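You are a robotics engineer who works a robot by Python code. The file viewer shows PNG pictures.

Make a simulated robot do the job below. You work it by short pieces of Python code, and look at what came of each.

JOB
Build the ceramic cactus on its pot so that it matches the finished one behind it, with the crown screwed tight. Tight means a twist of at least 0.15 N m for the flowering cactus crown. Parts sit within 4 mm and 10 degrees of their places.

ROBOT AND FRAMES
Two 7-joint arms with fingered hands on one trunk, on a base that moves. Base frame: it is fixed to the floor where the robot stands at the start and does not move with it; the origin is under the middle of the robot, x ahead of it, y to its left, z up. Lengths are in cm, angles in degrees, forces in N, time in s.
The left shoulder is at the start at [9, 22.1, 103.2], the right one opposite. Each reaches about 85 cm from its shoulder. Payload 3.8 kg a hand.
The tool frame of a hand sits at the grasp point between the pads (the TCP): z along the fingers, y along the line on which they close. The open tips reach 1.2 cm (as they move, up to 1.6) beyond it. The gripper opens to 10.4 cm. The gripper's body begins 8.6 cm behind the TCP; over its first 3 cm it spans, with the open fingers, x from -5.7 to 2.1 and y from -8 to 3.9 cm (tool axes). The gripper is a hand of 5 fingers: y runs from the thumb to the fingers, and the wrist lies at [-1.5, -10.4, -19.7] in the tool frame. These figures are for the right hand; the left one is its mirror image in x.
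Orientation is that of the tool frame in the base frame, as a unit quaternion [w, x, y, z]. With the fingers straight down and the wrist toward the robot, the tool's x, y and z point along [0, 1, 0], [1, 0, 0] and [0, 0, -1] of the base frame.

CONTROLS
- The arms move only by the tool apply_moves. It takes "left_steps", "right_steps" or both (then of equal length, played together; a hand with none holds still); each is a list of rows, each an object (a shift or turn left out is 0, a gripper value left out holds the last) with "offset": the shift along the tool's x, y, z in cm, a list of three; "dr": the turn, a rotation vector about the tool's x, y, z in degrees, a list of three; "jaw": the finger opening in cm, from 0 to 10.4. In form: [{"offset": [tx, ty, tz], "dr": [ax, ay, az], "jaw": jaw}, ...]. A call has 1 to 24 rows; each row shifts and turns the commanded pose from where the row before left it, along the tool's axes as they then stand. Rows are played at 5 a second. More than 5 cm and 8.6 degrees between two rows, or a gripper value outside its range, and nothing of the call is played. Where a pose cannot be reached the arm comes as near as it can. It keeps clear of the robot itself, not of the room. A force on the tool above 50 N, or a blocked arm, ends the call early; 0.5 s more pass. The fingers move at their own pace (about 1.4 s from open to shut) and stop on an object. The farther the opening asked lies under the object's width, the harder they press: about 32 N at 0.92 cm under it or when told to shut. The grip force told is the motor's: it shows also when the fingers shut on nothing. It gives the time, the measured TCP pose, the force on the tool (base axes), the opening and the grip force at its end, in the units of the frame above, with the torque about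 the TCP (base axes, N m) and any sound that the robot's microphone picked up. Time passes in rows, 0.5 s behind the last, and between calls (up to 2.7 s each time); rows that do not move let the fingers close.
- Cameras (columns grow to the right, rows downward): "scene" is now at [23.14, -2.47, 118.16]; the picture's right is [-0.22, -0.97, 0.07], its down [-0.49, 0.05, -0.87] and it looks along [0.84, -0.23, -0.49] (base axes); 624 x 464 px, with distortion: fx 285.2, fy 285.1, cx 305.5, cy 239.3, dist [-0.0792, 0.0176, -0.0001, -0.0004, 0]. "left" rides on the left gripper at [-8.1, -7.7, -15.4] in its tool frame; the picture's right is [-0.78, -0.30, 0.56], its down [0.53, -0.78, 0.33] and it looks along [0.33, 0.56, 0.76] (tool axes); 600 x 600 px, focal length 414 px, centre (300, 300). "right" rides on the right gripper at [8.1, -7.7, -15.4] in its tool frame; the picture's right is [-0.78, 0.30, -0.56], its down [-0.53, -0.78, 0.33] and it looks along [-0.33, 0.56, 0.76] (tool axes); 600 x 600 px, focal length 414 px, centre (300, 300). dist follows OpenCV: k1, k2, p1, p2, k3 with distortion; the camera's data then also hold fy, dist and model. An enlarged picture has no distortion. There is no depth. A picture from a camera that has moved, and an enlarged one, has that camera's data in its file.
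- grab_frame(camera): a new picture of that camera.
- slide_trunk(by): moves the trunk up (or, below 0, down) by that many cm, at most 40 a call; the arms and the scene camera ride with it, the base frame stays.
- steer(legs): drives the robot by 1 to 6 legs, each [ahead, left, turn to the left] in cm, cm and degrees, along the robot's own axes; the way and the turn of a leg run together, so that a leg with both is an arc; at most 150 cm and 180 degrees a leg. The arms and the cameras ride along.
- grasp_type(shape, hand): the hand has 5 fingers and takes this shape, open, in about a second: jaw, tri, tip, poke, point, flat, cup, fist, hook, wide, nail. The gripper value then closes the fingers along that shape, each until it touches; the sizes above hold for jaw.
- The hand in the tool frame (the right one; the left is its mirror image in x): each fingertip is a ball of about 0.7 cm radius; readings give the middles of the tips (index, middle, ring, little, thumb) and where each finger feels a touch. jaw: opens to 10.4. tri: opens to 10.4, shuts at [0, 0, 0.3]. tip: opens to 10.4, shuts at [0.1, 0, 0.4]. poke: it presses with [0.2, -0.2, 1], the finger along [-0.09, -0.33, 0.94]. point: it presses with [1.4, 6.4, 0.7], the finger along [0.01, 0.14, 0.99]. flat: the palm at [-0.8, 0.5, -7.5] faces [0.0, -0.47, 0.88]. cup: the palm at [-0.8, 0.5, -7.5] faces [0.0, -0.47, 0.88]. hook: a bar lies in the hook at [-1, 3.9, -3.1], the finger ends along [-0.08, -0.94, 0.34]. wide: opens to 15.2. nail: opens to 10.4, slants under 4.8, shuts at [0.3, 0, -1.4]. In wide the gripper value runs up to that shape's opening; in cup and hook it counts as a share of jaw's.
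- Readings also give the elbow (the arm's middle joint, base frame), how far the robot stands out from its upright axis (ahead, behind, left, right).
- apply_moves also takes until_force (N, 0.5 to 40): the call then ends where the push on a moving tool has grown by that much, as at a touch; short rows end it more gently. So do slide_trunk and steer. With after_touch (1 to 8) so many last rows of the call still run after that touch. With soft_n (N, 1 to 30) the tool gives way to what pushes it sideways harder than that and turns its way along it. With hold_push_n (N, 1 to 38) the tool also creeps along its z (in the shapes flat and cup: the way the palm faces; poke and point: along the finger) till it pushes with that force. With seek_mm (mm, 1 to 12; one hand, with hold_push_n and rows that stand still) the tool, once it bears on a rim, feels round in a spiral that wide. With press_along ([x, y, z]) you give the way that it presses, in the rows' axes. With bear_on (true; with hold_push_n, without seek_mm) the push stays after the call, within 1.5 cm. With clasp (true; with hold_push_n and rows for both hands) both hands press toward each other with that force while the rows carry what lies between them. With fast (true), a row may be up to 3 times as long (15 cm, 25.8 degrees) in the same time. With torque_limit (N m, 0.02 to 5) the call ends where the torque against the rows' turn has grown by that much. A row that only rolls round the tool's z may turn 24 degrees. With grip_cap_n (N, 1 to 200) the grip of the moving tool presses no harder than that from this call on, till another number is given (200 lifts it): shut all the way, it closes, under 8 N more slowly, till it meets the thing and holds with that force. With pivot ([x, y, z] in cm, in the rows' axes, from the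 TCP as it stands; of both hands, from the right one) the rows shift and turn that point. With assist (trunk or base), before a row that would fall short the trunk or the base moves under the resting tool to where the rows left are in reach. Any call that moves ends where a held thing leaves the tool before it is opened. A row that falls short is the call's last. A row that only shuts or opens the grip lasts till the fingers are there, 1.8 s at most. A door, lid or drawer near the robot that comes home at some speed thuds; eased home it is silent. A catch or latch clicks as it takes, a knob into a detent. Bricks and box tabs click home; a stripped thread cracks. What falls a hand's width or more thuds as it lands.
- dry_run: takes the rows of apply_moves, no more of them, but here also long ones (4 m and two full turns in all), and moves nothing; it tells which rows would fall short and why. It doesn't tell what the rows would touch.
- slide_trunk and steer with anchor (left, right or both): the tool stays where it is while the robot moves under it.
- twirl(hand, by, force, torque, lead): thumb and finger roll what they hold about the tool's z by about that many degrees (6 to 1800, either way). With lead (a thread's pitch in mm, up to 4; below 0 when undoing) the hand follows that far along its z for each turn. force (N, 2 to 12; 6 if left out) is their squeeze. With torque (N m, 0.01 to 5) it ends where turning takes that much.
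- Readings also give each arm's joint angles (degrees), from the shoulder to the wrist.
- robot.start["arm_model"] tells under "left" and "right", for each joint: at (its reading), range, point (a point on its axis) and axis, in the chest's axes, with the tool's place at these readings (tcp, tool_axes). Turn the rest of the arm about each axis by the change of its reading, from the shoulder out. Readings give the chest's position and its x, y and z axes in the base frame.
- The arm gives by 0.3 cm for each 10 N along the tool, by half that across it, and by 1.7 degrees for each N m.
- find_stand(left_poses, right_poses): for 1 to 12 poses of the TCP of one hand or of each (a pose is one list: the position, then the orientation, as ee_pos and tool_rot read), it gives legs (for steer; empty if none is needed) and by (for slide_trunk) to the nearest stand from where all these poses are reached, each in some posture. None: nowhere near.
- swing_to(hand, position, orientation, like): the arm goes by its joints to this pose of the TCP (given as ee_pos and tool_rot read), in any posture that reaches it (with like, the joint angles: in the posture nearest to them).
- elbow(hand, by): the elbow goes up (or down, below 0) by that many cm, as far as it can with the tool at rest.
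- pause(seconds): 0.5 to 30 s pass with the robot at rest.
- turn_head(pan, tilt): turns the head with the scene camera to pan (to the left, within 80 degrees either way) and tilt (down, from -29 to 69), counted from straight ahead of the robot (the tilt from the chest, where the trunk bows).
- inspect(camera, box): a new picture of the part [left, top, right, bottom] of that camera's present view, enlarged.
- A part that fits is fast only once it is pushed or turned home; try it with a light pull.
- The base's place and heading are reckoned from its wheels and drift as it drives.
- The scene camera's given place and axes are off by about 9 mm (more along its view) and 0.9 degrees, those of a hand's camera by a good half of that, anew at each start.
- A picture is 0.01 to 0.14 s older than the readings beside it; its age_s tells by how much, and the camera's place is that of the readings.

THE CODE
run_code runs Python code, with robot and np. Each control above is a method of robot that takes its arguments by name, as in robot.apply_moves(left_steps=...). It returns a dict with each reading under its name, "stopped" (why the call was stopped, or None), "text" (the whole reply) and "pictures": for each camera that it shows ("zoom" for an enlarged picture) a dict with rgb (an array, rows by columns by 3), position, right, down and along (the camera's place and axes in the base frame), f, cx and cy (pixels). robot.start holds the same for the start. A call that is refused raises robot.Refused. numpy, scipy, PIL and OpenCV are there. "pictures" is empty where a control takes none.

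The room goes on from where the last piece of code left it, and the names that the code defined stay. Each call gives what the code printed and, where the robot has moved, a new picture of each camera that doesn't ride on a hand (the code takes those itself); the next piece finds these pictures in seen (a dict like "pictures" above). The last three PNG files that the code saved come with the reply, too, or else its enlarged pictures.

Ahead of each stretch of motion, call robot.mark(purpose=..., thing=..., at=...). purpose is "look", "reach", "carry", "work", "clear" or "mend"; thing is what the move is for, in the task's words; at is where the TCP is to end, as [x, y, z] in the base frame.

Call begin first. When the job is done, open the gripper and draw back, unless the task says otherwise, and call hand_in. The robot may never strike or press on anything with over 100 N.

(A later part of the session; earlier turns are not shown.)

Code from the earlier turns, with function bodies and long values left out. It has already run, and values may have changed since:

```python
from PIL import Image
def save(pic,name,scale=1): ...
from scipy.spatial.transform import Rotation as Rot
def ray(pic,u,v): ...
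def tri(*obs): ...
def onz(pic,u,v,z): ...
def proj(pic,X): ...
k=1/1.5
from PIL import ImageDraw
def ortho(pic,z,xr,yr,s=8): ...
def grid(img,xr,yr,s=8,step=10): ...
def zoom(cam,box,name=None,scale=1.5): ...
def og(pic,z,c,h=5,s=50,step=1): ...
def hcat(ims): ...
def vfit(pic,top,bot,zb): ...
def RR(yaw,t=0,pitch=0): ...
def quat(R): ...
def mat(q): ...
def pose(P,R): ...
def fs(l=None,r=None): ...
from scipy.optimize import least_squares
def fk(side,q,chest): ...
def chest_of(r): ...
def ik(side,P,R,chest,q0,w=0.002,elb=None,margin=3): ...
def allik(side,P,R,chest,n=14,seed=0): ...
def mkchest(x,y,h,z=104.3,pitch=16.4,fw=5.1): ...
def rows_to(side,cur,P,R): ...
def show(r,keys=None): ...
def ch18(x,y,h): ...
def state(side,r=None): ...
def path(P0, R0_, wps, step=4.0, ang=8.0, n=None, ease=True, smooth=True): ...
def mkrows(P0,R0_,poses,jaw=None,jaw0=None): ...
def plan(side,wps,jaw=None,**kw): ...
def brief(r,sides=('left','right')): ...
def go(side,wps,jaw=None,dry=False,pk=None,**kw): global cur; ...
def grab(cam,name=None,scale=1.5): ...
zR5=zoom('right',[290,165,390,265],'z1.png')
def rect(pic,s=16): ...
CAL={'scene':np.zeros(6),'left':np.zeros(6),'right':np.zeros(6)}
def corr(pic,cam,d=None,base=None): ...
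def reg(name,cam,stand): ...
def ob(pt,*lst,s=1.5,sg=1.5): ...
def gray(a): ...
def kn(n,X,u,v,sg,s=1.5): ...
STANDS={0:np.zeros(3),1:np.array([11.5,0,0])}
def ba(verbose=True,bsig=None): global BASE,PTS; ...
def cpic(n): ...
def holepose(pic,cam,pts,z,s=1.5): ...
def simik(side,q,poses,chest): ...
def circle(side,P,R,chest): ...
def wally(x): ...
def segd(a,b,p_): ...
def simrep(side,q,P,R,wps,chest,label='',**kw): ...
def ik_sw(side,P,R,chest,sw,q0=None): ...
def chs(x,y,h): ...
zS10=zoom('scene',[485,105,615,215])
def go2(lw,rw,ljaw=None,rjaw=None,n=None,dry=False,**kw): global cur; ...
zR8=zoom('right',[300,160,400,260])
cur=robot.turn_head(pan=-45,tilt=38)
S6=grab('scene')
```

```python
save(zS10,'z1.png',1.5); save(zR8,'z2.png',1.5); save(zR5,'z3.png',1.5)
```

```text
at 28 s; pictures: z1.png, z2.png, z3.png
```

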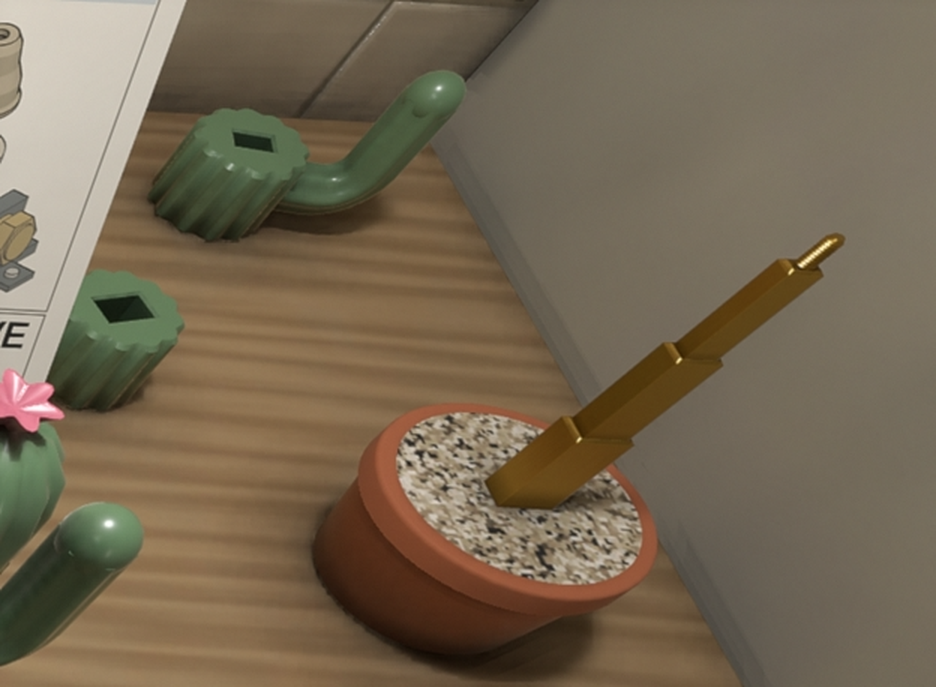

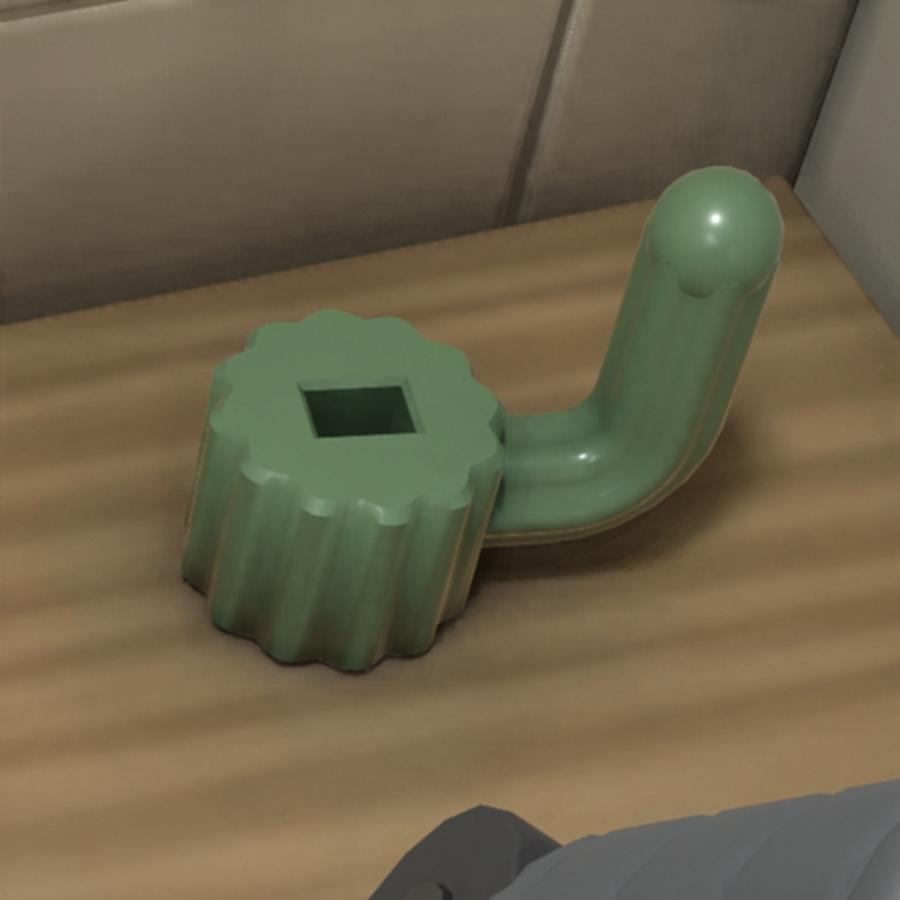

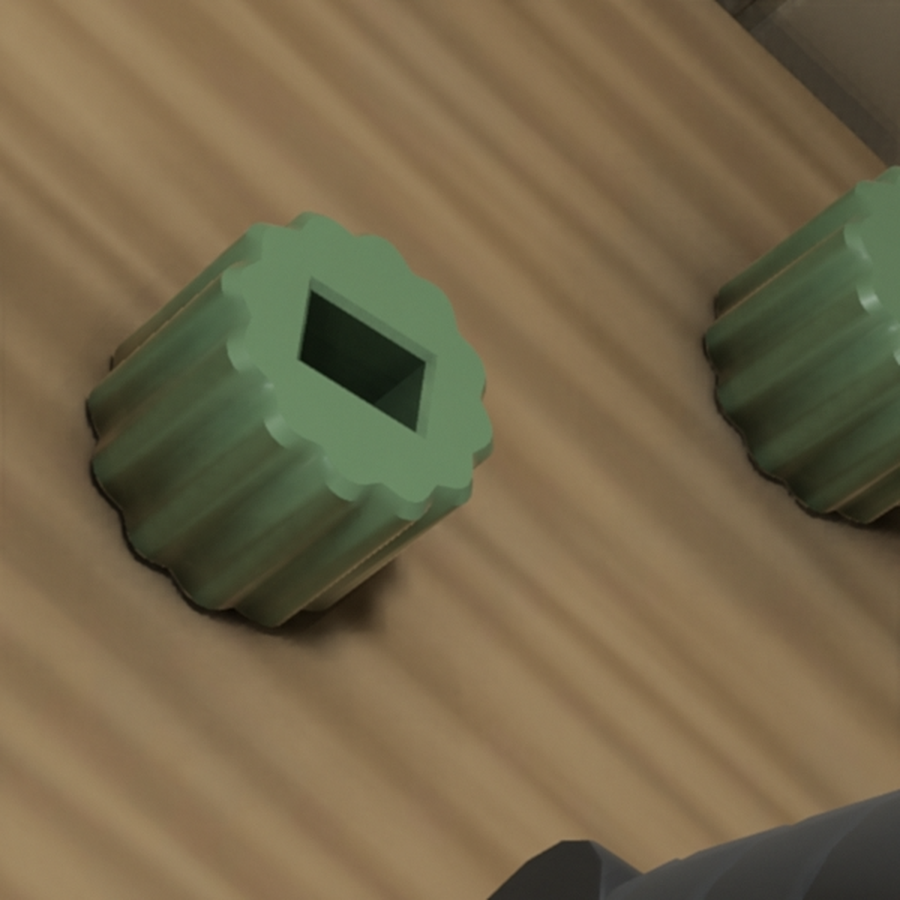

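```python
for n in 'S5 zS10 zS11'.split(): reg(n,'scene',1)
for n in 'R2 zR8 zR9'.split(): reg(n,'right',1)
for n in 'S6 zS13'.split(): reg(n,'scene',2)
for n in 'R3 zR10 zR11'.split(): reg(n,'right',2)
STANDS[2]=np.array([24.8,-16,0]); FIX=2
ob('h1A',('zR5',311,276),('zR10',305,388),('zS13',170,467),('zS10',92,297))
ob('h1B',('zR5',438,357),('zR10',487,279),('zS13',220,426),('zS10',139,291))
ob('h1C',('zR5',425,439),('zR10',560,395),('zS13',256,451),('zS10',159,317))
ob('h1D',('zR5',297,359),('zR10',376,507),('zS13',207,491),('zS10',109,323))
ob('h2A',('zR8',296,381),('zR11',362,338),('zS13',213,164),('zS10',232,130))
ob('h2B',('zR8',408,377),('zR11',500,326),('zS13',257,150),('zS10',274,135))
ob('h2C',('zR8',426,432),('zR11',515,406),('zS13',273,168),('zS10',278,154))
ob('h2D',('zR8',314,438),('zR11',377,419),('zS13',228,183),('zS10',235,147))
ob('tip2',('zR8',716,230),('zS10',439,96),('zS13',368,52),sg=2)
ob('s1',('zS13',699,397),('zS10',580,439)); ob('s2',('zS13',709,299),('zS10',678,360)); ob('s3',('zS13',719,193),('zS10',796,270)); ob('s0',('zS13',694,481),('zS10',497,506))
ob('stip',('zS3',622,81),('zR4',848,285),('zS6',681,160),('zS13',727,150),('zS10',840,238),sg=2)
ob('tipM',('zS10',100,539),sg=2)
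ob('signTR',('R1',593,20),('R2',366,249),('R3',72,563),('S0',432.5*1.5,130*1.5),sg=1)
P0,R0_=state('right'); tp=P0+np.array(cur['right_fingertips'])@R0_.T
kn('zR11',tp[0],690,443,7)
ba(bsig={0:np.array([.6,.5,.4]),1:np.array([.5,.4,.4])})
def hole(n):
    P=np.array([PTS[n+c] for c in 'ABCD']); d=(P[1]-P[0])+(P[2]-P[3]); print(n,P.mean(0),np.degrees(np.arctan2(d[1],d[0])),np.linalg.norm(d)/2,(np.linalg.norm(P[0]-P[3])+np.linalg.norm(P[1]-P[2]))/2)
hole('h1');hole('h2')
```

```text
{'scene': array([ 0.23, -0.64,  0.79,  0.37,  0.43, -0.66]), 'left': array([0.59, 0.09, 1.06, 0.63, 0.69, 0.03]), 'right': array([ 0.01, -0.85,  0.24,  0.29,  0.24,  0.07])} {0: array([-0.22, -0.04, -0.1 ]), 1: array([-0.08,  0.11, -0.14])}
sd [0.07 0.05 0.03 0.05 0.05 0.02 0.1  0.17 0.12 0.34 0.2  0.13 0.05 0.05 0.09 0.07 0.07 0.08 0.05 0.09 0.06 0.05 0.07 0.05]
{'L0': np.float64(0.26), 'L1': np.float64(0.26), 'L2': np.float64(1.09), 'R0': np.float64(0.35), 'R1': np.float64(0.29), 'R2': np.float64(0.56), 'R3': np.float64(0.17), 'S0': np.float64(0.18), 'S1': np.float64(0.13), 'S2': np.float64(0.18), 'zL2': np.float64(0.48), 'zR1': np.float64(1.02), 'zR10': np.float64(0.84), 'zR11': np.float64(0.2), 'zR2': np.float64(0.84), 'zR3': np.float64(1.65), 'zR4': np.float64(0.7), 'zR5': np.float64(1.82), 'zR8': np.float64(0.56), 'zS10': np.float64(1.07), 'zS13': np.float64(0.8), 'zS2': np.float64(0.11), 'zS3': np.float64(0.89), 'zS5': np.float64(0.78), 'zS6': np.float64(1.36), 'zS7': np.float64(0.94), 'zS8': np.float64(1.86), 'zSs': np.float64(0.17), 'kn': [('zL3', [0.2, 0.9]), ('zL3', [2.5, 0.2]), ('L2', [-2.1, -0.8]), ('zS9', [-2.6, -7.5]), ('zS9', [-1.2, -5.4]), ('zR6', [7.6, 2.0]), ('zR6', [-2.0, -0.9]), ('zR6', [1.9, 0.1]), ('zR7', [19.8, -3.7]), ('zR11', [-0.0, 0.8])]}
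h3A [54.9  18.73 89.97] [0.06 0.04 0.07]
h3B [54.32 17.77 89.99] [0.06 0.04 0.07]
h3C [53.02 18.53 90.  ] [0.05 0.04 0.07]
h3D [53.58 19.5  89.98] [0.05 0.04 0.07]
tip3 [58.81 15.85 91.07] [0.11 0.07 0.11]
s1 [ 64.79 -62.37  95.19] [0.1  0.08 0.09]
s2 [ 64.93 -62.62  99.17] [0.09 0.08 0.08]
s3 [ 65.04 -62.88 103.17] [0.1  0.08 0.07]
s0 [ 64.68 -62.27  91.45] [0.1  0.09 0.1 ]
h1A [ 78.25 -51.02  89.94] [0.07 0.04 0.08]
h1B [ 78.72 -53.49  89.89] [0.07 0.04 0.09]
h1C [ 77.01 -53.75  89.92] [0.07 0.05 0.09]
h1D [ 76.57 -51.31  89.94] [0.06 0.04 0.08]
tip2 [ 87.92 -68.21  93.57] [0.18 0.15 0.16]
tipM [ 52.99 -34.97 102.97] [0.09 0.07 0.08]
tapH [ 56.63   2.54 100.9 ] [0.15 0.07 0.11]
h2A [ 90.3  -62.03  89.9 ] [0.1  0.07 0.14]
h2B [ 89.79 -63.99  89.89] [0.1  0.07 0.14]
h2C [ 88.41 -63.61  89.92] [0.1  0.07 0.14]
h2D [ 88.93 -61.68  89.9 ] [0.1  0.07 0.14]
stip [ 65.32 -63.41 104.44] [0.11 0.1  0.08]
signTR [ 75.98 -42.07 112.4 ] [0.09 0.06 0.1 ]
h1 [ 77.63 -52.39  89.92] -79.54687616627442 2.4945382777598133 1.7178093967747248
h2 [ 89.36 -62.83  89.9 ] -104.86894702224322 2.0125335365836268 1.4190973354021963
at 28 s; pictures: none, as the robot has not moved
```

```python
from scipy.ndimage import map_coordinates, gaussian_filter
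ZS=[91.3,95.25,99.22,103.2]
def stem_edges(x):
    cx,cy,yaw,W,D,dW,dD=x; c,s=np.cos(np.radians(yaw)),np.sin(np.radians(yaw)); E=[]
    for i in range(3):
        w,d=(W-i*dW)/2,(D-i*dD)/2
        E.append([np.array([cx+c*a*w-s*b*d,cy+s*a*w+c*b*d]) for a,b in ((1,1),(1,-1),(-1,-1),(-1,1))])
    return E
def edge_find(img,uvs,nrm,rng):
    ts=np.arange(-rng,rng+.01,0.25); prof=0
    for uv_ in uvs:
        pts=uv_[None]+ts[:,None]*nrm[None]-0.5
        prof=prof+np.stack([map_coordinates(img[...,c],[pts[:,1],pts[:,0]],order=1,mode='nearest') for c in range(3)],1)
    prof/=len(uvs); g=np.linalg.norm(np.gradient(prof,axis=0),axis=1); g[:3]=0; g[-3:]=0; j=g.argmax()
    return ts[j],g[j]*4
def fit_stem(x,pics,steps=(0,1,2),free=None,rngs=(7,4,3),percam=False):
    x=np.array(x,float); free=list(range(7)) if free is None else free
    for rng in rngs:
        M=[]; E=stem_edges(x)
        for ip,q in enumerate(pics):
            img=gaussian_filter(q['rgb'].astype(float),(0.7,0.7,0))
            for i in steps:
                C=np.array(E[i]); dist=np.linalg.norm(C-q['position'][:2],axis=1)
                for j in range(4):
                    if j==dist.argmax(): continue
                    for za,zb in ((0.9,2.0),(2.0,3.3)):
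                        P=np.array([[*C[j],ZS[i]+h_] for h_ in np.linspace(za,zb,10)]); uv_=proj(q,P); t=uv_[-1]-uv_[0]; n_=np.array([-t[1],t[0]])/np.linalg.norm(t)
                        off,g=edge_find(img,uv_,n_,rng)
                        if g>2: M.append((ip,i,j,ZS[i]+(za+zb)/2,uv_.mean(0)+off*n_,n_))
        def f(y):
            xx=x.copy(); xx[free]=y[:len(free)]; E=stem_edges(xx); o=y[len(free):]
            r_=[(proj(pics[ip],[*E[i][j],z_])[0]-m)@n_+(o[ip] if percam else 0) for ip,i,j,z_,m,n_ in M]
            return np.concatenate([r_,o*0.3])
        s=least_squares(f,np.concatenate([x[free],np.zeros(len(pics) if percam else 0)]),loss='soft_l1',f_scale=0.5); x[free]=s.x[:len(free)]
    print(x,'n',len(M),'med res %.2f'%np.median(abs(s.fun)),s.x[len(free):]); return x
def draw_stem(q,x,scale=1.5):
    im=Image.fromarray(q['rgb']).resize((int(q['rgb'].shape[1]*scale),int(q['rgb'].shape[0]*scale)),Image.LANCZOS); d=ImageDraw.Draw(im)
    for i,C in enumerate(stem_edges(x)):
        for z_ in (ZS[i],ZS[i+1]):
            for uv_ in proj(q,[[*c,z_] for c in C])*scale: d.ellipse([uv_[0]-1.5,uv_[1]-1.5,uv_[0]+1.5,uv_[1]+1.5],fill=(255,0,0))
    return im
zS14=zoom('scene',[285,232,363,310]); reg('zS14','scene',2)
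ST=fit_stem([65.35,-63.4,-93,2.2,1.4,0.5,0.3],[cpic(n) for n in ('zS3','zS6','zS10','zS13','zS14','zR4')],percam=True)
for n in ('zS3','zS6','zS10','zS13','zS14'): fit_stem(ST,[cpic(n)],free=[1,2],rngs=(4,3))
draw_stem(cpic('zS14'),ST,2).save('a.png'); draw_stem(cpic('zR4'),ST).save('b.png')
```

```text
[ 65.43 -63.53 -93.14   2.19   1.37   0.5    0.3 ] n 106 med res 0.19 [ 0.5   0.03  0.46  0.03 -0.12 -1.08]
[ 65.43 -63.58 -94.72   2.19   1.37   0.5    0.3 ] n 18 med res 0.06 []
[ 65.43 -63.54 -94.2    2.19   1.37   0.5    0.3 ] n 18 med res 0.05 []
[ 65.43 -63.57 -93.52   2.19   1.37   0.5    0.3 ] n 18 med res 0.12 []
[ 65.43 -63.52 -92.46   2.19   1.37   0.5    0.3 ] n 18 med res 0.07 []
[ 65.43 -63.51 -92.82   2.19   1.37   0.5    0.3 ] n 17 med res 0.18 []
at 28 s; pictures: a.png, b.png
```

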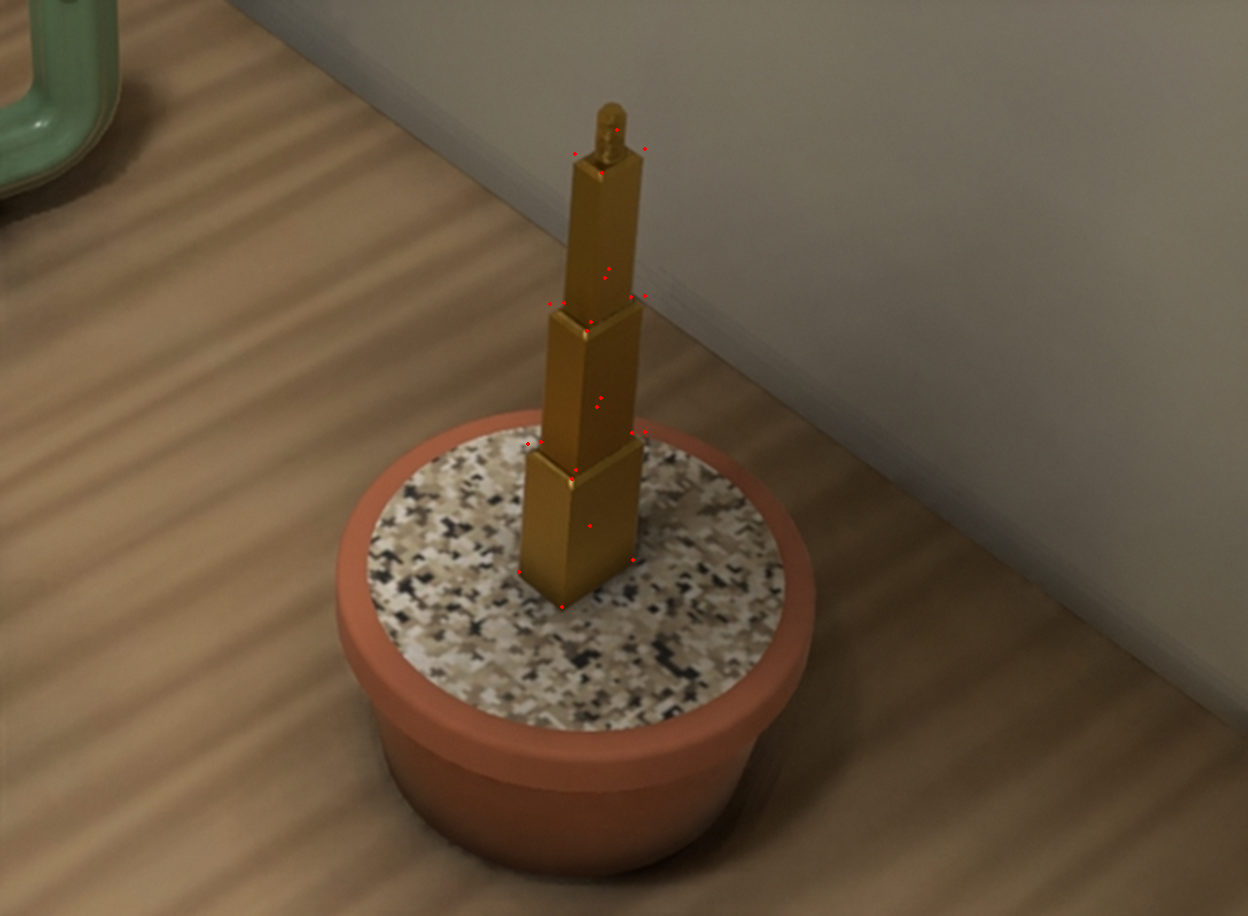

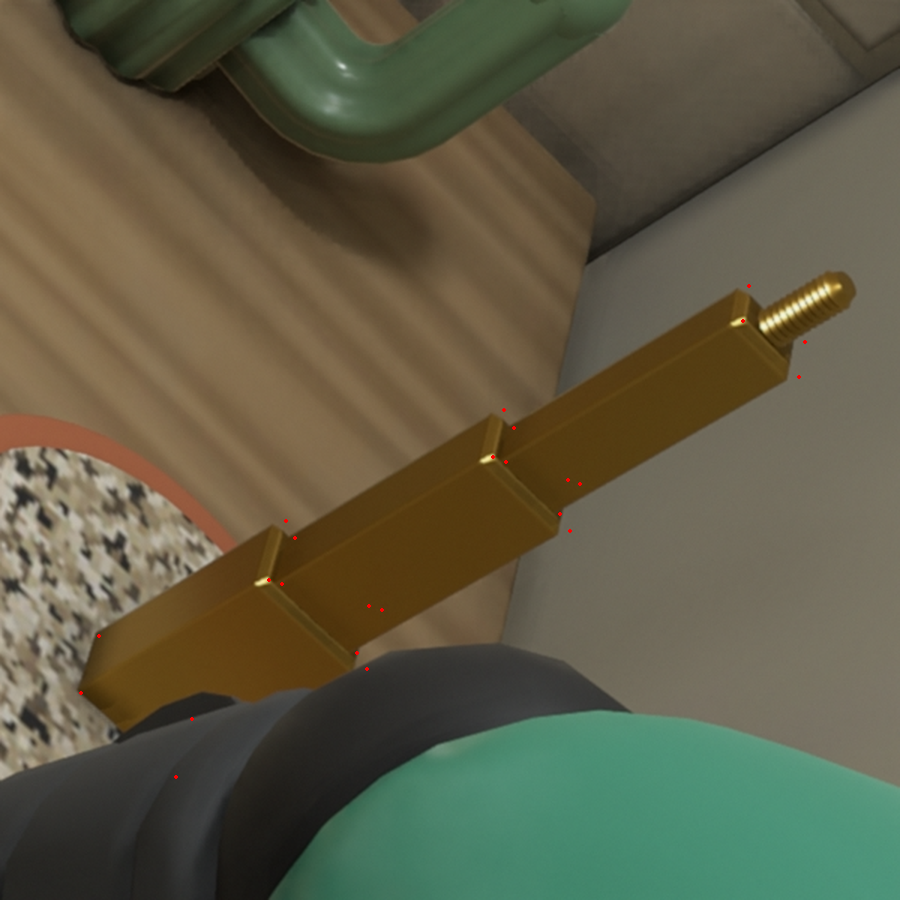

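```python
def xdir(yaw): return np.array([-np.sin(np.radians(yaw)),np.cos(np.radians(yaw)),0])
G1=np.array([77.63,-52.39,88.95])-0.2*xdir(-42)
robot.mark(purpose='reach',thing='plain cactus ring',at=G1.tolist())
go('right',[(G1+[0,0,9],RR(-42,30)),(G1+[0,0,4],RR(-42,30))],pk=dict(step=3.5))
R4=grab('right'); cR4=cur
def zoomat(cam,X,half,name=None,scale=1.5,pic=None):
    pic=pic or grab(cam); uv=proj(corr(pic,cam),X)[0]
    hw=half*(624/458 if cam=='scene' else 1)
    H,W=pic['rgb'].shape[:2]; u=np.clip(uv[0],hw,W-hw); v=np.clip(uv[1],half,H-half)
    return zoom(cam,[u-hw,v-half,u+hw,v+half],name,scale)
zR12=zoomat('right',(77.63,-52.39,89),85,'z1.png',pic=R4)
print(proj(corr(zR12,'right'),[PTS['h1'+c] for c in 'ABCD'])*1.5)
```

```text
t 30.4 stopped: None base [24.69, -15.96, -0.1] out [58.0, 38.8, 54.7, 48.4]
  right [77.55, -52.44, 93.05] yaw -41.8 z [ 0.33  0.37 -0.87] F [0.2, -0.4, -0.1] T [0.02, 0.04, 0.01] w 7.71 g 0.1 elb [29.42, -57.48, 109.68] q [2.4, 41.6, -5.9, 98.3, 24.7, -50.3, 67.4]
  | left_touch: [[-0.68, 2.44, 0.36], [0.9, 2.46, 0.4], -, -, [0.0, -2.64, 0.37]]
  | right joints allow a turn about the tool's z of: [150.0, -30.0]
[[301.84 416.06]
 [512.83 281.21]
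 [610.62 425.52]
 [398.25 569.4 ]]
at 30 s; pictures: scene, z1.png
```

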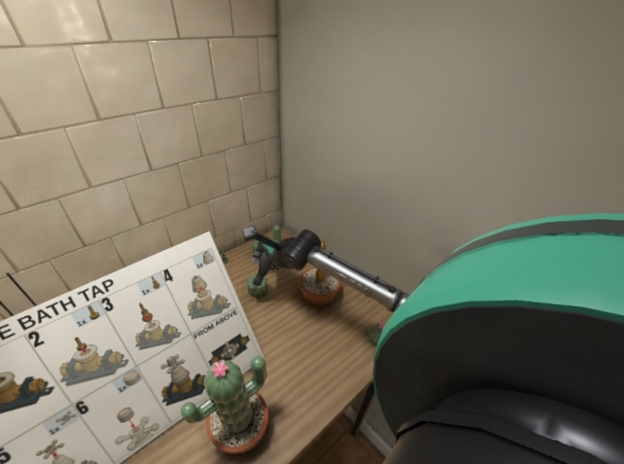

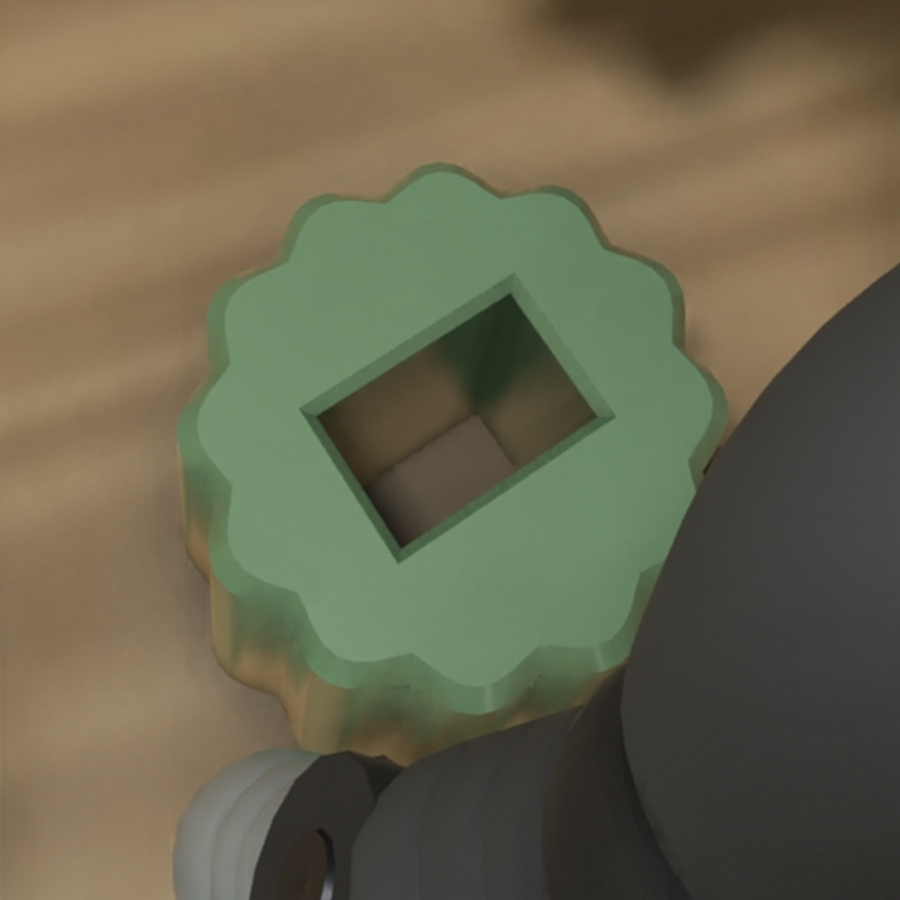

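```python
reg('zR12','right',2)
ob('h1A',('zR12',301,410));ob('h1B',('zR12',515,273));ob('h1C',('zR12',616,418));ob('h1D',('zR12',399,563))
G1=G1+[0.05,0,0]
go('right',[(G1,RR(-42,30))],pk=dict(step=2),until_force=6)
if cur['stopped'] is None:
    zR13=zoomat('right',(77.63,-52.39,89),95,'z2.png'); cR13=cur
    cur=robot.apply_moves(right_steps=[{'jaw':0}],grip_cap_n=20); brief(cur,('right',)); print(cur['right_fingertips'])
    zR14=zoomat('right',(77.63,-52.39,89),95,'z1.png'); cR14=cur
```

```text
t 33.0 stopped: None base [24.69, -15.96, -0.1] out [57.9, 38.8, 54.7, 47.0]
  right [77.52, -52.52, 88.96] yaw -42.4 z [ 0.33  0.37 -0.87] F [0.7, 0.7, -0.3] T [0.0, -0.03, 0.02] w 7.71 g 0.1 elb [29.77, -55.95, 108.31] q [2.4, 38.6, -7.5, 92.3, 22.6, -45.0, 66.5]
  | left_touch: [[-0.69, 2.43, 0.35], [0.89, 2.48, 0.39], -, -, [0.01, -2.6, 0.26]]
  | right joints allow a turn about the tool's z of: [130.0, -30.0]
t 34.7 stopped: None base [24.69, -15.96, -0.1] out [56.9, 38.8, 54.7, 47.0]
  right [77.53, -52.52, 89.0] yaw -42.4 z [ 0.33  0.37 -0.87] F [0.0, 0.6, -0.1] T [0.01, 0.03, -0.04] w 4.61 g 20.4 elb [29.77, -55.95, 108.31] q [2.4, 38.7, -7.5, 92.3, 22.6, -45.1, 66.5]
  | left_mean force: [0.08, 0.07, -2.3]
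  | left_touch: [[-0.76, 2.4, 0.31], [0.89, 2.49, 0.38], -, -, [0.02, -2.56, 0.27]]
  | right_mean force: [0.09, 0.0, -0.09]
  | right_touch: [[0.78, 2.18, 0.47], [-0.73, 2.29, 0.52], -, -, [0.16, -2.88, 0.47]]
  | right joints allow a turn about the tool's z of: [130.0, -30.0]
[[0.91, 2.75, 0.41], [-0.98, 2.89, 0.44], [-2.47, -0.72, -5.61], [-3.6, -0.77, -6.17], [0.06, -3.43, 0.24]]
at 35 s; pictures: scene, z2.png, z1.png
```

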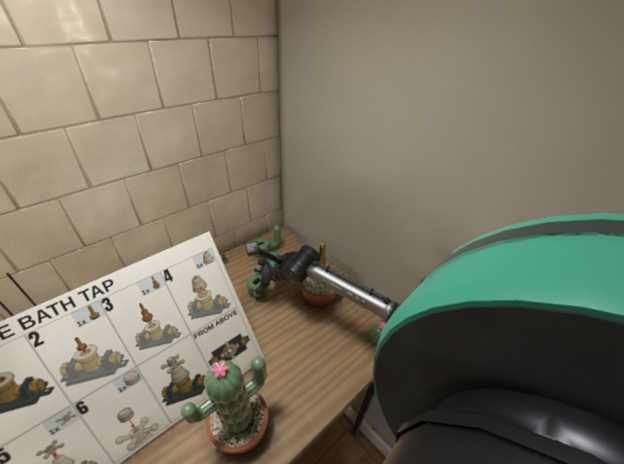

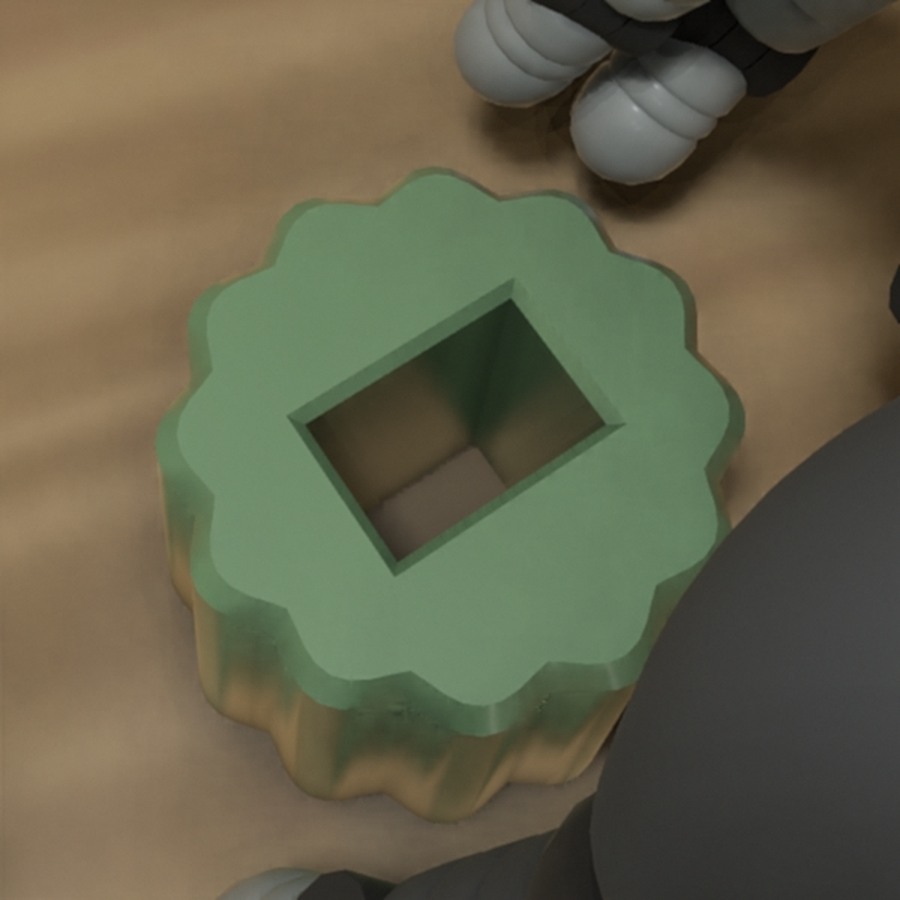

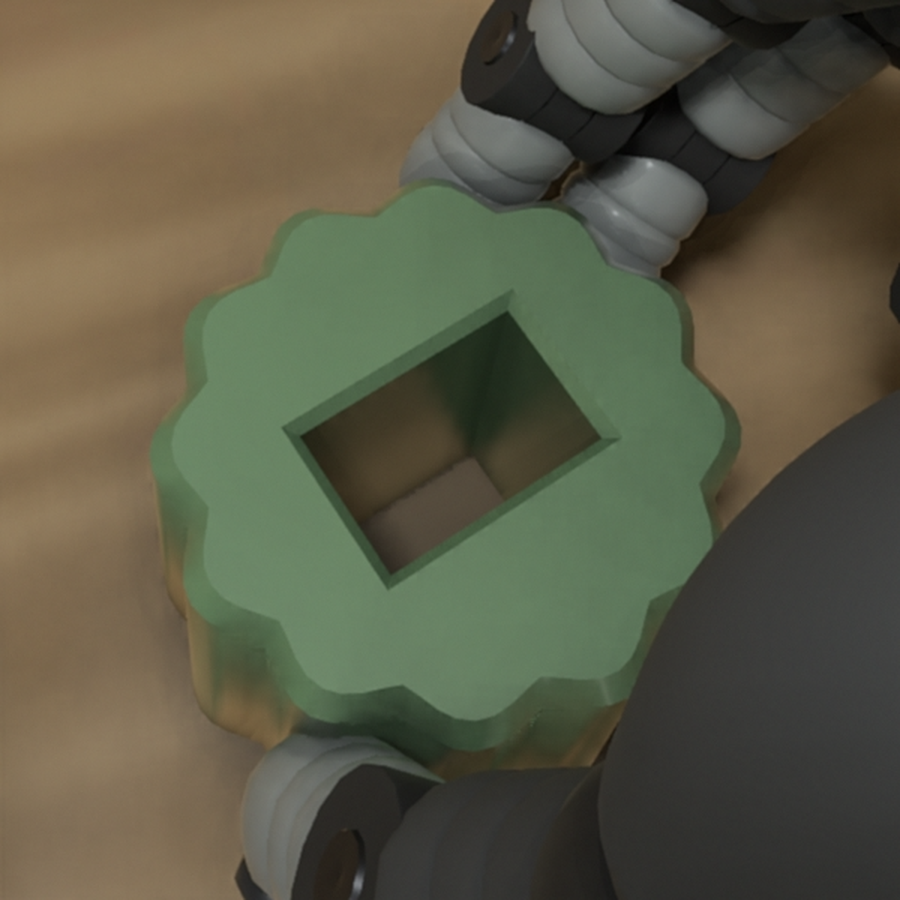

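```python
reg('zR13','right',2)
ob('h1A',('zR13',286,416));ob('h1B',('zR13',515,279));ob('h1C',('zR13',626,424));ob('h1D',('zR13',395,577))
ba(verbose=False,bsig={0:np.array([.6,.5,.4]),1:np.array([.5,.4,.4])}); print(CAL,BASE); hole('h1'); hole('h2'); print(PTS['stip'])
q=cpic('zR13'); zt=np.mean([PTS['h1'+c][2] for c in 'ABCD']); C=np.mean([PTS['h1'+c] for c in 'ABCD'],0)
N=[(379,206),(501,200),(612,251),(686,347),(704,472),(656,585),(549,661),(411,672),(287,608),(214,498),(212,370),(276,264)]
Pn=np.array([onz(q,u*k,v*k,zt) for u,v in N])-C
print(np.linalg.norm(Pn[:,:2],axis=1),(np.degrees(np.arctan2(Pn[:,1],Pn[:,0]))+79.5)%30, Pn.mean(0))
T=[(436,175),(730,418),(487,706),(178,433)]
Pt=np.array([onz(q,u*k,v*k,zt) for u,v in T])-C; print(np.linalg.norm(Pt[:,:2],axis=1))
T=[(436,166),(745,418),(489,735),(156,440)]
for dz in (0.1,0.15,0.2): Pt=np.array([onz(q,u*k,v*k,zt-dz) for u,v in T])-C; print(dz,np.linalg.norm(Pt[:,:2],axis=1))
Rz=Rot.from_euler('z',79.5,degrees=True).as_matrix()
for dz in (0.08,0.1,0.15): print(dz,[(Rz@(onz(q,u*k,v*k,zt-dz)-C))[:2] for u,v in [(306,427),(510,299),(605,424),(398,562)]])
for dz in (3.75,3.85,3.95): print(dz,Rz@(onz(q,475*k,446*k,zt-dz)-C), np.linalg.norm((onz(q,445*k,823*k,zt-dz)-C)[:2]))
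```

```text
{'scene': array([ 0.23, -0.65,  0.79,  0.35,  0.43, -0.66]), 'left': array([0.59, 0.1 , 1.07, 0.63, 0.69, 0.01]), 'right': array([ 0.  , -0.89,  0.19,  0.23,  0.24,  0.04])} {0: array([-0.23, -0.04, -0.1 ]), 1: array([-0.09,  0.11, -0.13])}
h1 [ 77.62 -52.38  89.92] -80.02759888277207 2.5162054577587907 1.7404107366728907
h2 [ 89.35 -62.81  89.89] -104.80747088540262 2.01462914109748 1.4203090052082363
[ 65.31 -63.4  104.46]
[2.24 2.25 2.26 2.26 2.27 2.29 2.3  2.32 2.3  2.3  2.28 2.25] [14.85 14.16 13.86 13.87 12.84 13.68 14.2  14.64 15.   15.7  15.46 14.72] [-0.03  0.02  0.  ]
[2.47 2.5  2.56 2.52]
0.1 [2.63 2.67 2.77 2.71]
0.15 [2.65 2.68 2.76 2.72]
0.2 [2.68 2.69 2.75 2.72]
0.08 [array([-1.19,  0.7 ]), array([1.1, 0.7]), array([ 1.1 , -0.79]), array([-1.19, -0.78])]
0.1 [array([-1.19,  0.7 ]), array([1.11, 0.71]), array([ 1.11, -0.78]), array([-1.19, -0.77])]
0.15 [array([-1.17,  0.72]), array([1.13, 0.72]), array([ 1.12, -0.77]), array([-1.18, -0.76])]
3.75 [ 1.07  0.64 -3.75] 2.7576957102038926
3.85 [ 1.1   0.67 -3.85] 2.739190204022657
3.95 [ 1.13  0.69 -3.95] 2.7207168077324835
at 35 s; pictures: none, as the robot has not moved
```

```python
RH=3.96
def ringpts(W,D):
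    M={}
    for i in range(12): a=np.radians(15+30*i); M['n%d'%i]=np.array([2.275*np.cos(a),2.275*np.sin(a),0])
    for nm,(a,b) in zip('ABCD',((-1,1),(1,1),(1,-1),(-1,-1))):
        M['o'+nm]=np.array([a*(W/2+.11),b*(D/2+.115),0]); M['i'+nm]=np.array([a*W/2,b*D/2,-0.11]); M['b'+nm]=np.array([a*W/2,b*D/2,-RH+.11])
    for i in range(12): a=np.radians(30*i); M['r%d'%i]=np.array([2.71*np.cos(a),2.71*np.sin(a),-RH+0.15])
    return M
RM={1:ringpts(2.295,1.49),2:ringpts(1.795,1.19),3:ringpts(1.295,0.89)}
def fit_ring(i,obs,C0_,R0w,prior=None):
    # obs: list of (corrected pic, [(u,v) or (name,u,v)]) at 1.5x ; returns top centre and axes (x=long hole axis, z up)
    M=RM[i]; names=list(M); A=np.array([M[n] for n in names]); L=[]
    for q,pts in obs:
        for p_ in pts: L.append((q,M[p_[0]],np.array(p_[1:])/1.5,0.4 if p_[0][0]=='r' else 1.0))
    def f(x):
        R=Rot.from_rotvec(np.radians(x[3:])).as_matrix()@R0w
        e=[w*(proj(q,C0_+x[:3]+R@m)[0]-uv_) for q,m,uv_,w in L]
        if prior is not None: e.append(x/np.array(prior))
        return np.concatenate(e)
    s=least_squares(f,np.zeros(6),loss='soft_l1'); R=Rot.from_rotvec(np.radians(s.x[3:])).as_matrix()@R0w; C=C0_+s.x[:3]
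    print('ring top',C,'bottom',C-RH*R[:,2],'yaw %.1f'%np.degrees(np.arctan2(R[1,0],R[0,0])),'tilt',np.degrees(R[:2,2]),'rms %.2f'%np.sqrt((s.fun**2).mean()))
    return C,R
def Rzd(a): return Rot.from_euler('z',a,degrees=True).as_matrix()
nn=['n2','n1','n0','n11','n10','n9','n8','n7','n6','n5','n4','n3']
print({n:(proj(q,C+Rzd(-80)@RM[1][n])[0]*1.5).round(0).tolist() for n in ('n0','n1','n2','n3','oA','oB','bB','r8','r9')})
```

```text
{'n0': [611.0, 248.0], 'n1': [500.0, 198.0], 'n2': [379.0, 202.0], 'n3': [275.0, 262.0], 'oA': [290.0, 412.0], 'oB': [516.0, 275.0], 'bB': [475.0, 439.0], 'r8': [448.0, 819.0], 'r9': [579.0, 770.0]}
at 35 s; pictures: none, as the robot has not moved
```

```python
nn=['n2','n1','n0','n11','n10','n9','n8','n7','n6','n5','n4','n3']
o13=[(n,*p_) for n,p_ in zip(nn,N)]+[('oA',286,416),('oB',515,279),('oC',626,424),('oD',395,577),('iA',306,427),('iB',510,299),('iC',605,424),('iD',398,562),('bB',475,446)]
fit_ring(1,[(q,o13)],C,Rzd(-80))
N14=[(376,216),(498,211),(608,263),(682,361),(700,487),(650,601),(541,677),(402,686),(279,620),(207,510),(207,383),(271,275)]
o14=[(n,*p_) for n,p_ in zip(nn,N14)]+[('oA',281,427),('oB',513,291),('oC',622,438),('oD',388,590),('iA',301,438),('iB',508,311),('iC',601,438),('iD',391,574),('bB',470,457)]
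C1,Rr1=fit_ring(1,[(corr(zR14,'right'),o14)],C,Rzd(-80))
def inhand(side,C,R,r=None):
    P0,R0_=state(side,r); return R0_.T@(C-P0),R0_.T@R
def tool_for(ih,bottom,yaw):
    Rr=Rzd(yaw); Rt=Rr@ih[1].T; return np.array(bottom,float)+[0,0,RH]-Rt@ih[0],Rt
IH1=inhand('right',C1,Rr1)
SX,SY,SYAW=65.42,-63.52,-93.1
Pt,Rt=tool_for(IH1,(SX,SY,106.2),SYAW); print(Pt)
robot.mark(purpose='carry',thing='plain cactus ring',at=tool_for(IH1,(SX,SY,91.3),SYAW)[0].tolist())
P0,R0_=state('right')
go('right',[(P0+[0,0,11],R0_),((74,-55.5,Pt[2]+0.3),Rt),(Pt,Rt)],pk=dict(step=3.5))
R5=grab('right','r.png'); cR5=cur
zR15=zoomat('right',(SX,SY,109.2),95,'z1.png',pic=R5)
zS15=zoomat('scene',(SX,SY,104),42,'z2.png')
```

```text
ring top [ 77.58 -52.36  89.94] bottom [ 77.55 -52.35  85.98] yaw -80.0 tilt [ 0.37 -0.09] rms 0.85
ring top [ 77.49 -52.26  89.96] bottom [ 77.46 -52.24  86.  ] yaw -80.5 tilt [ 0.3  -0.27] rms 0.85
[ 65.41 -63.79 109.2 ]
t 37.4 stopped: None base [24.69, -15.96, -0.1] out [46.4, 38.8, 54.7, 55.6]
  right [65.31, -64.12, 109.29] yaw -54.6 z [ 0.41  0.29 -0.86] F [0.1, 0.0, -1.6] T [-0.03, 0.01, 0.02] w 4.06 g 19.8 elb [19.91, -59.63, 111.99] q [-23.3, 43.2, 40.2, 124.3, 40.7, -72.8, 63.2]
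  | left_touch: [[-0.73, 2.41, 0.37], [0.94, 2.5, 0.35], -, -, [-0.05, -2.59, 0.25]]
  | right_touch: [[0.83, 2.32, 0.45], [-0.93, 2.31, 0.41], -, -, [0.03, -2.81, 0.32]]
  | right joints allow a turn about the tool's z of: [110.0, -220.0]
at 37 s; pictures: scene, r.png, z1.png, z2.png
```

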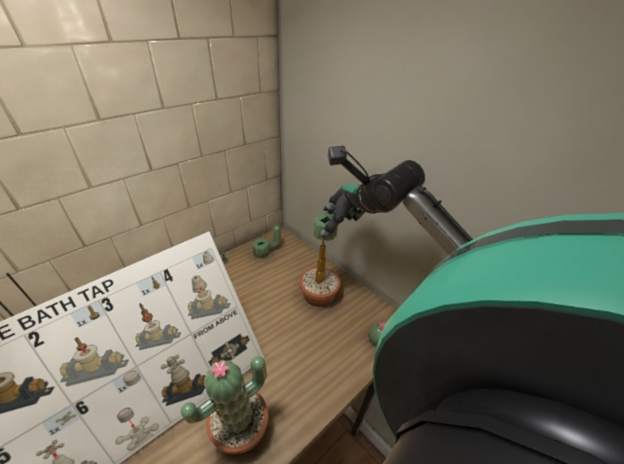

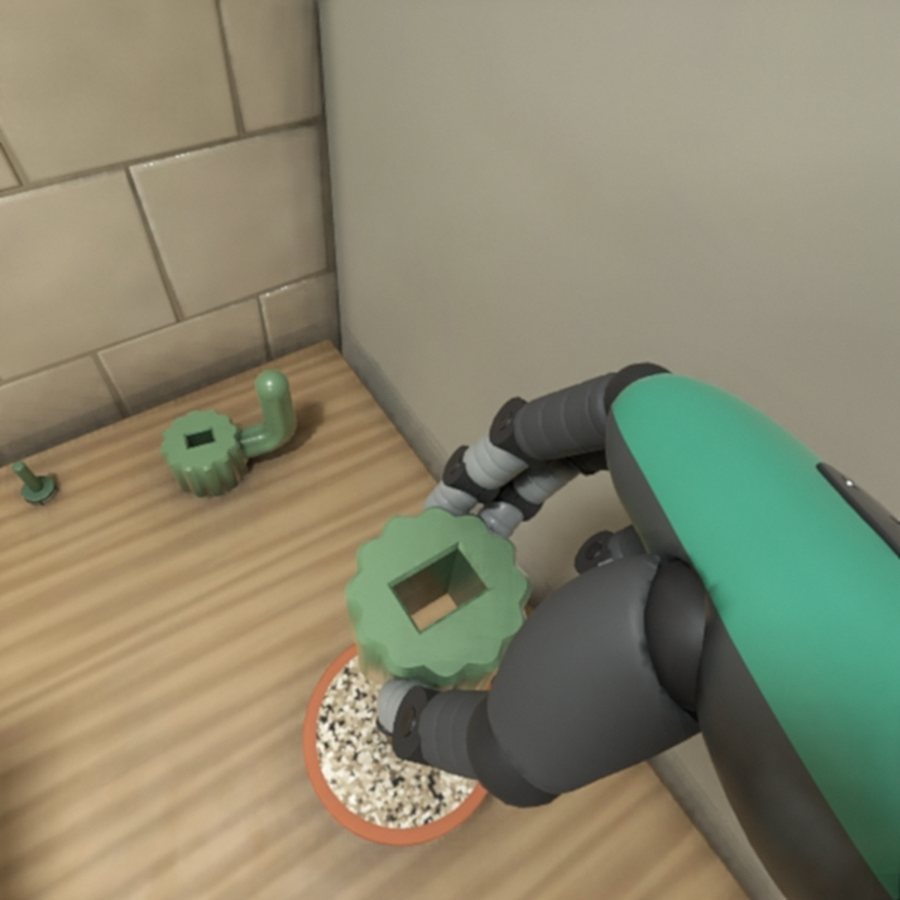

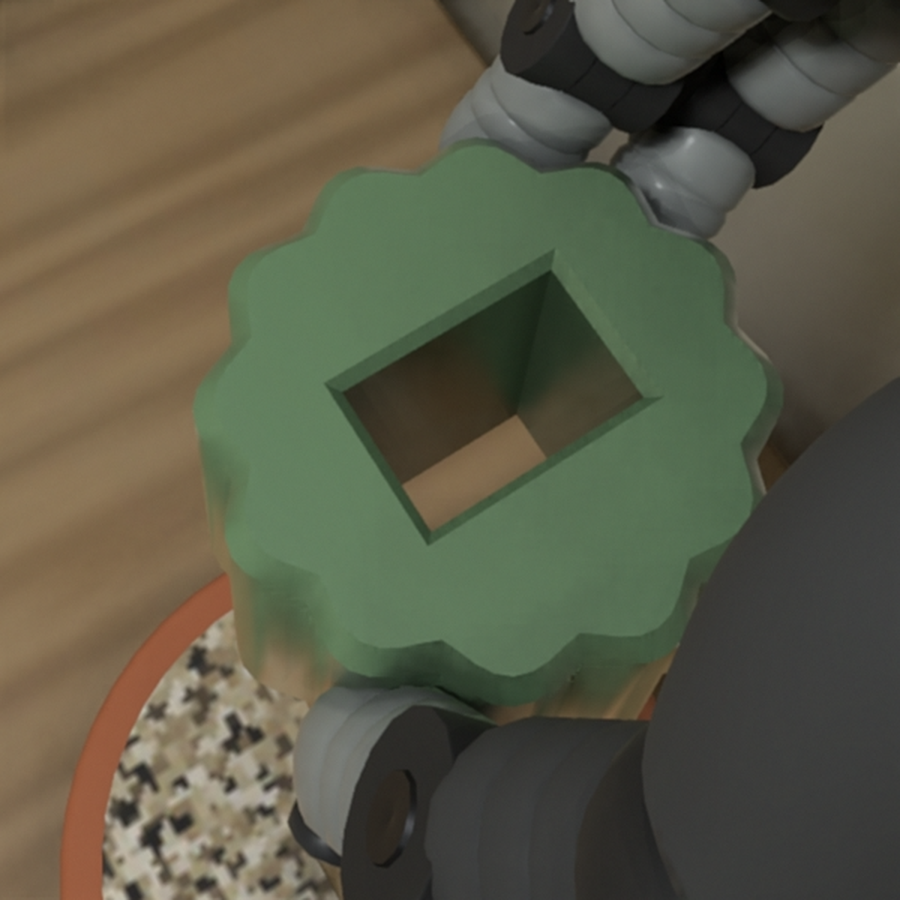

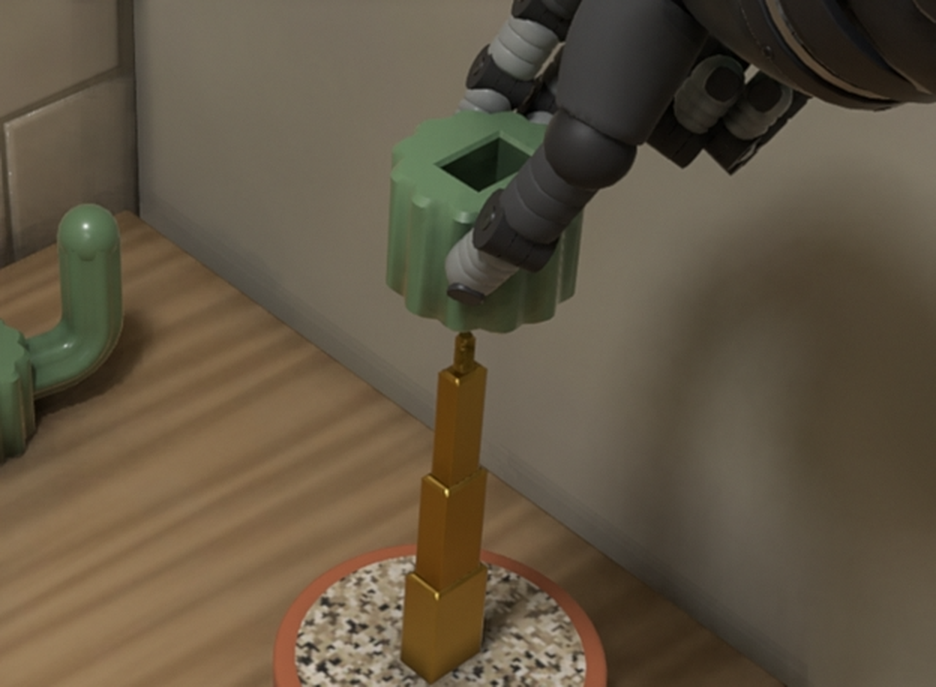

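```python
N15=[(421,175),(541,171),(650,225),(723,322),(741,445),(689,559),(581,634),(442,640),(321,575),(247,466),(249,339),(315,233)]
o15=[(n,*p_) for n,p_ in zip(nn,N15)]+[('oA',324,383),('oB',555,249),('oC',663,397),('oD',428,545),('iA',343,393),('iB',551,270),('iC',643,398),('iD',431,530),('bB',517,414)]
P0,R0_=state('right')
C1,Rr1=fit_ring(1,[(corr(zR15,'right'),o15)],P0+R0_@IH1[0],R0_@IH1[1])
print('pred',P0+R0_@IH1[0], zR15['position'], P0+R0_@np.array([8.1,-7.7,-15.4]), R4['position']-(state('right',cR4)[0]+state('right',cR4)[1]@np.array([8.1,-7.7,-15.4])))
def draw_ring(q,i,C,R,im=None,scale=1.5,col=(255,0,255)):
    im=im or Image.fromarray(q['rgb']).resize((int(q['rgb'].shape[1]*scale),int(q['rgb'].shape[0]*scale)),Image.LANCZOS); d=ImageDraw.Draw(im)
    for n,m in RM[i].items():
        uv_=proj(q,C+R@m)[0]*scale; d.ellipse([uv_[0]-1.5,uv_[1]-1.5,uv_[0]+1.5,uv_[1]+1.5],fill=col)
    return im
qs=corr(zS15,'scene'); draw_ring(qs,1,C1,Rr1,draw_stem(qs,ST,2),2).save('a.png')
print(robot.grab_frame(camera='right').keys())
```

```text
ring top [ 65.4  -63.94 110.1 ] bottom [ 65.41 -63.97 106.14] yaw -93.3 tilt [-0.06  0.37] rms 0.79
pred [ 65.31 -63.85 110.25] [ 60.14 -58.3  126.57] [ 60.24 -58.27 126.67] [0.04 0.02 0.18]
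dict_keys(['stopped', 'text', 'taken', 'pictures'])
at 37 s; pictures: a.png
```

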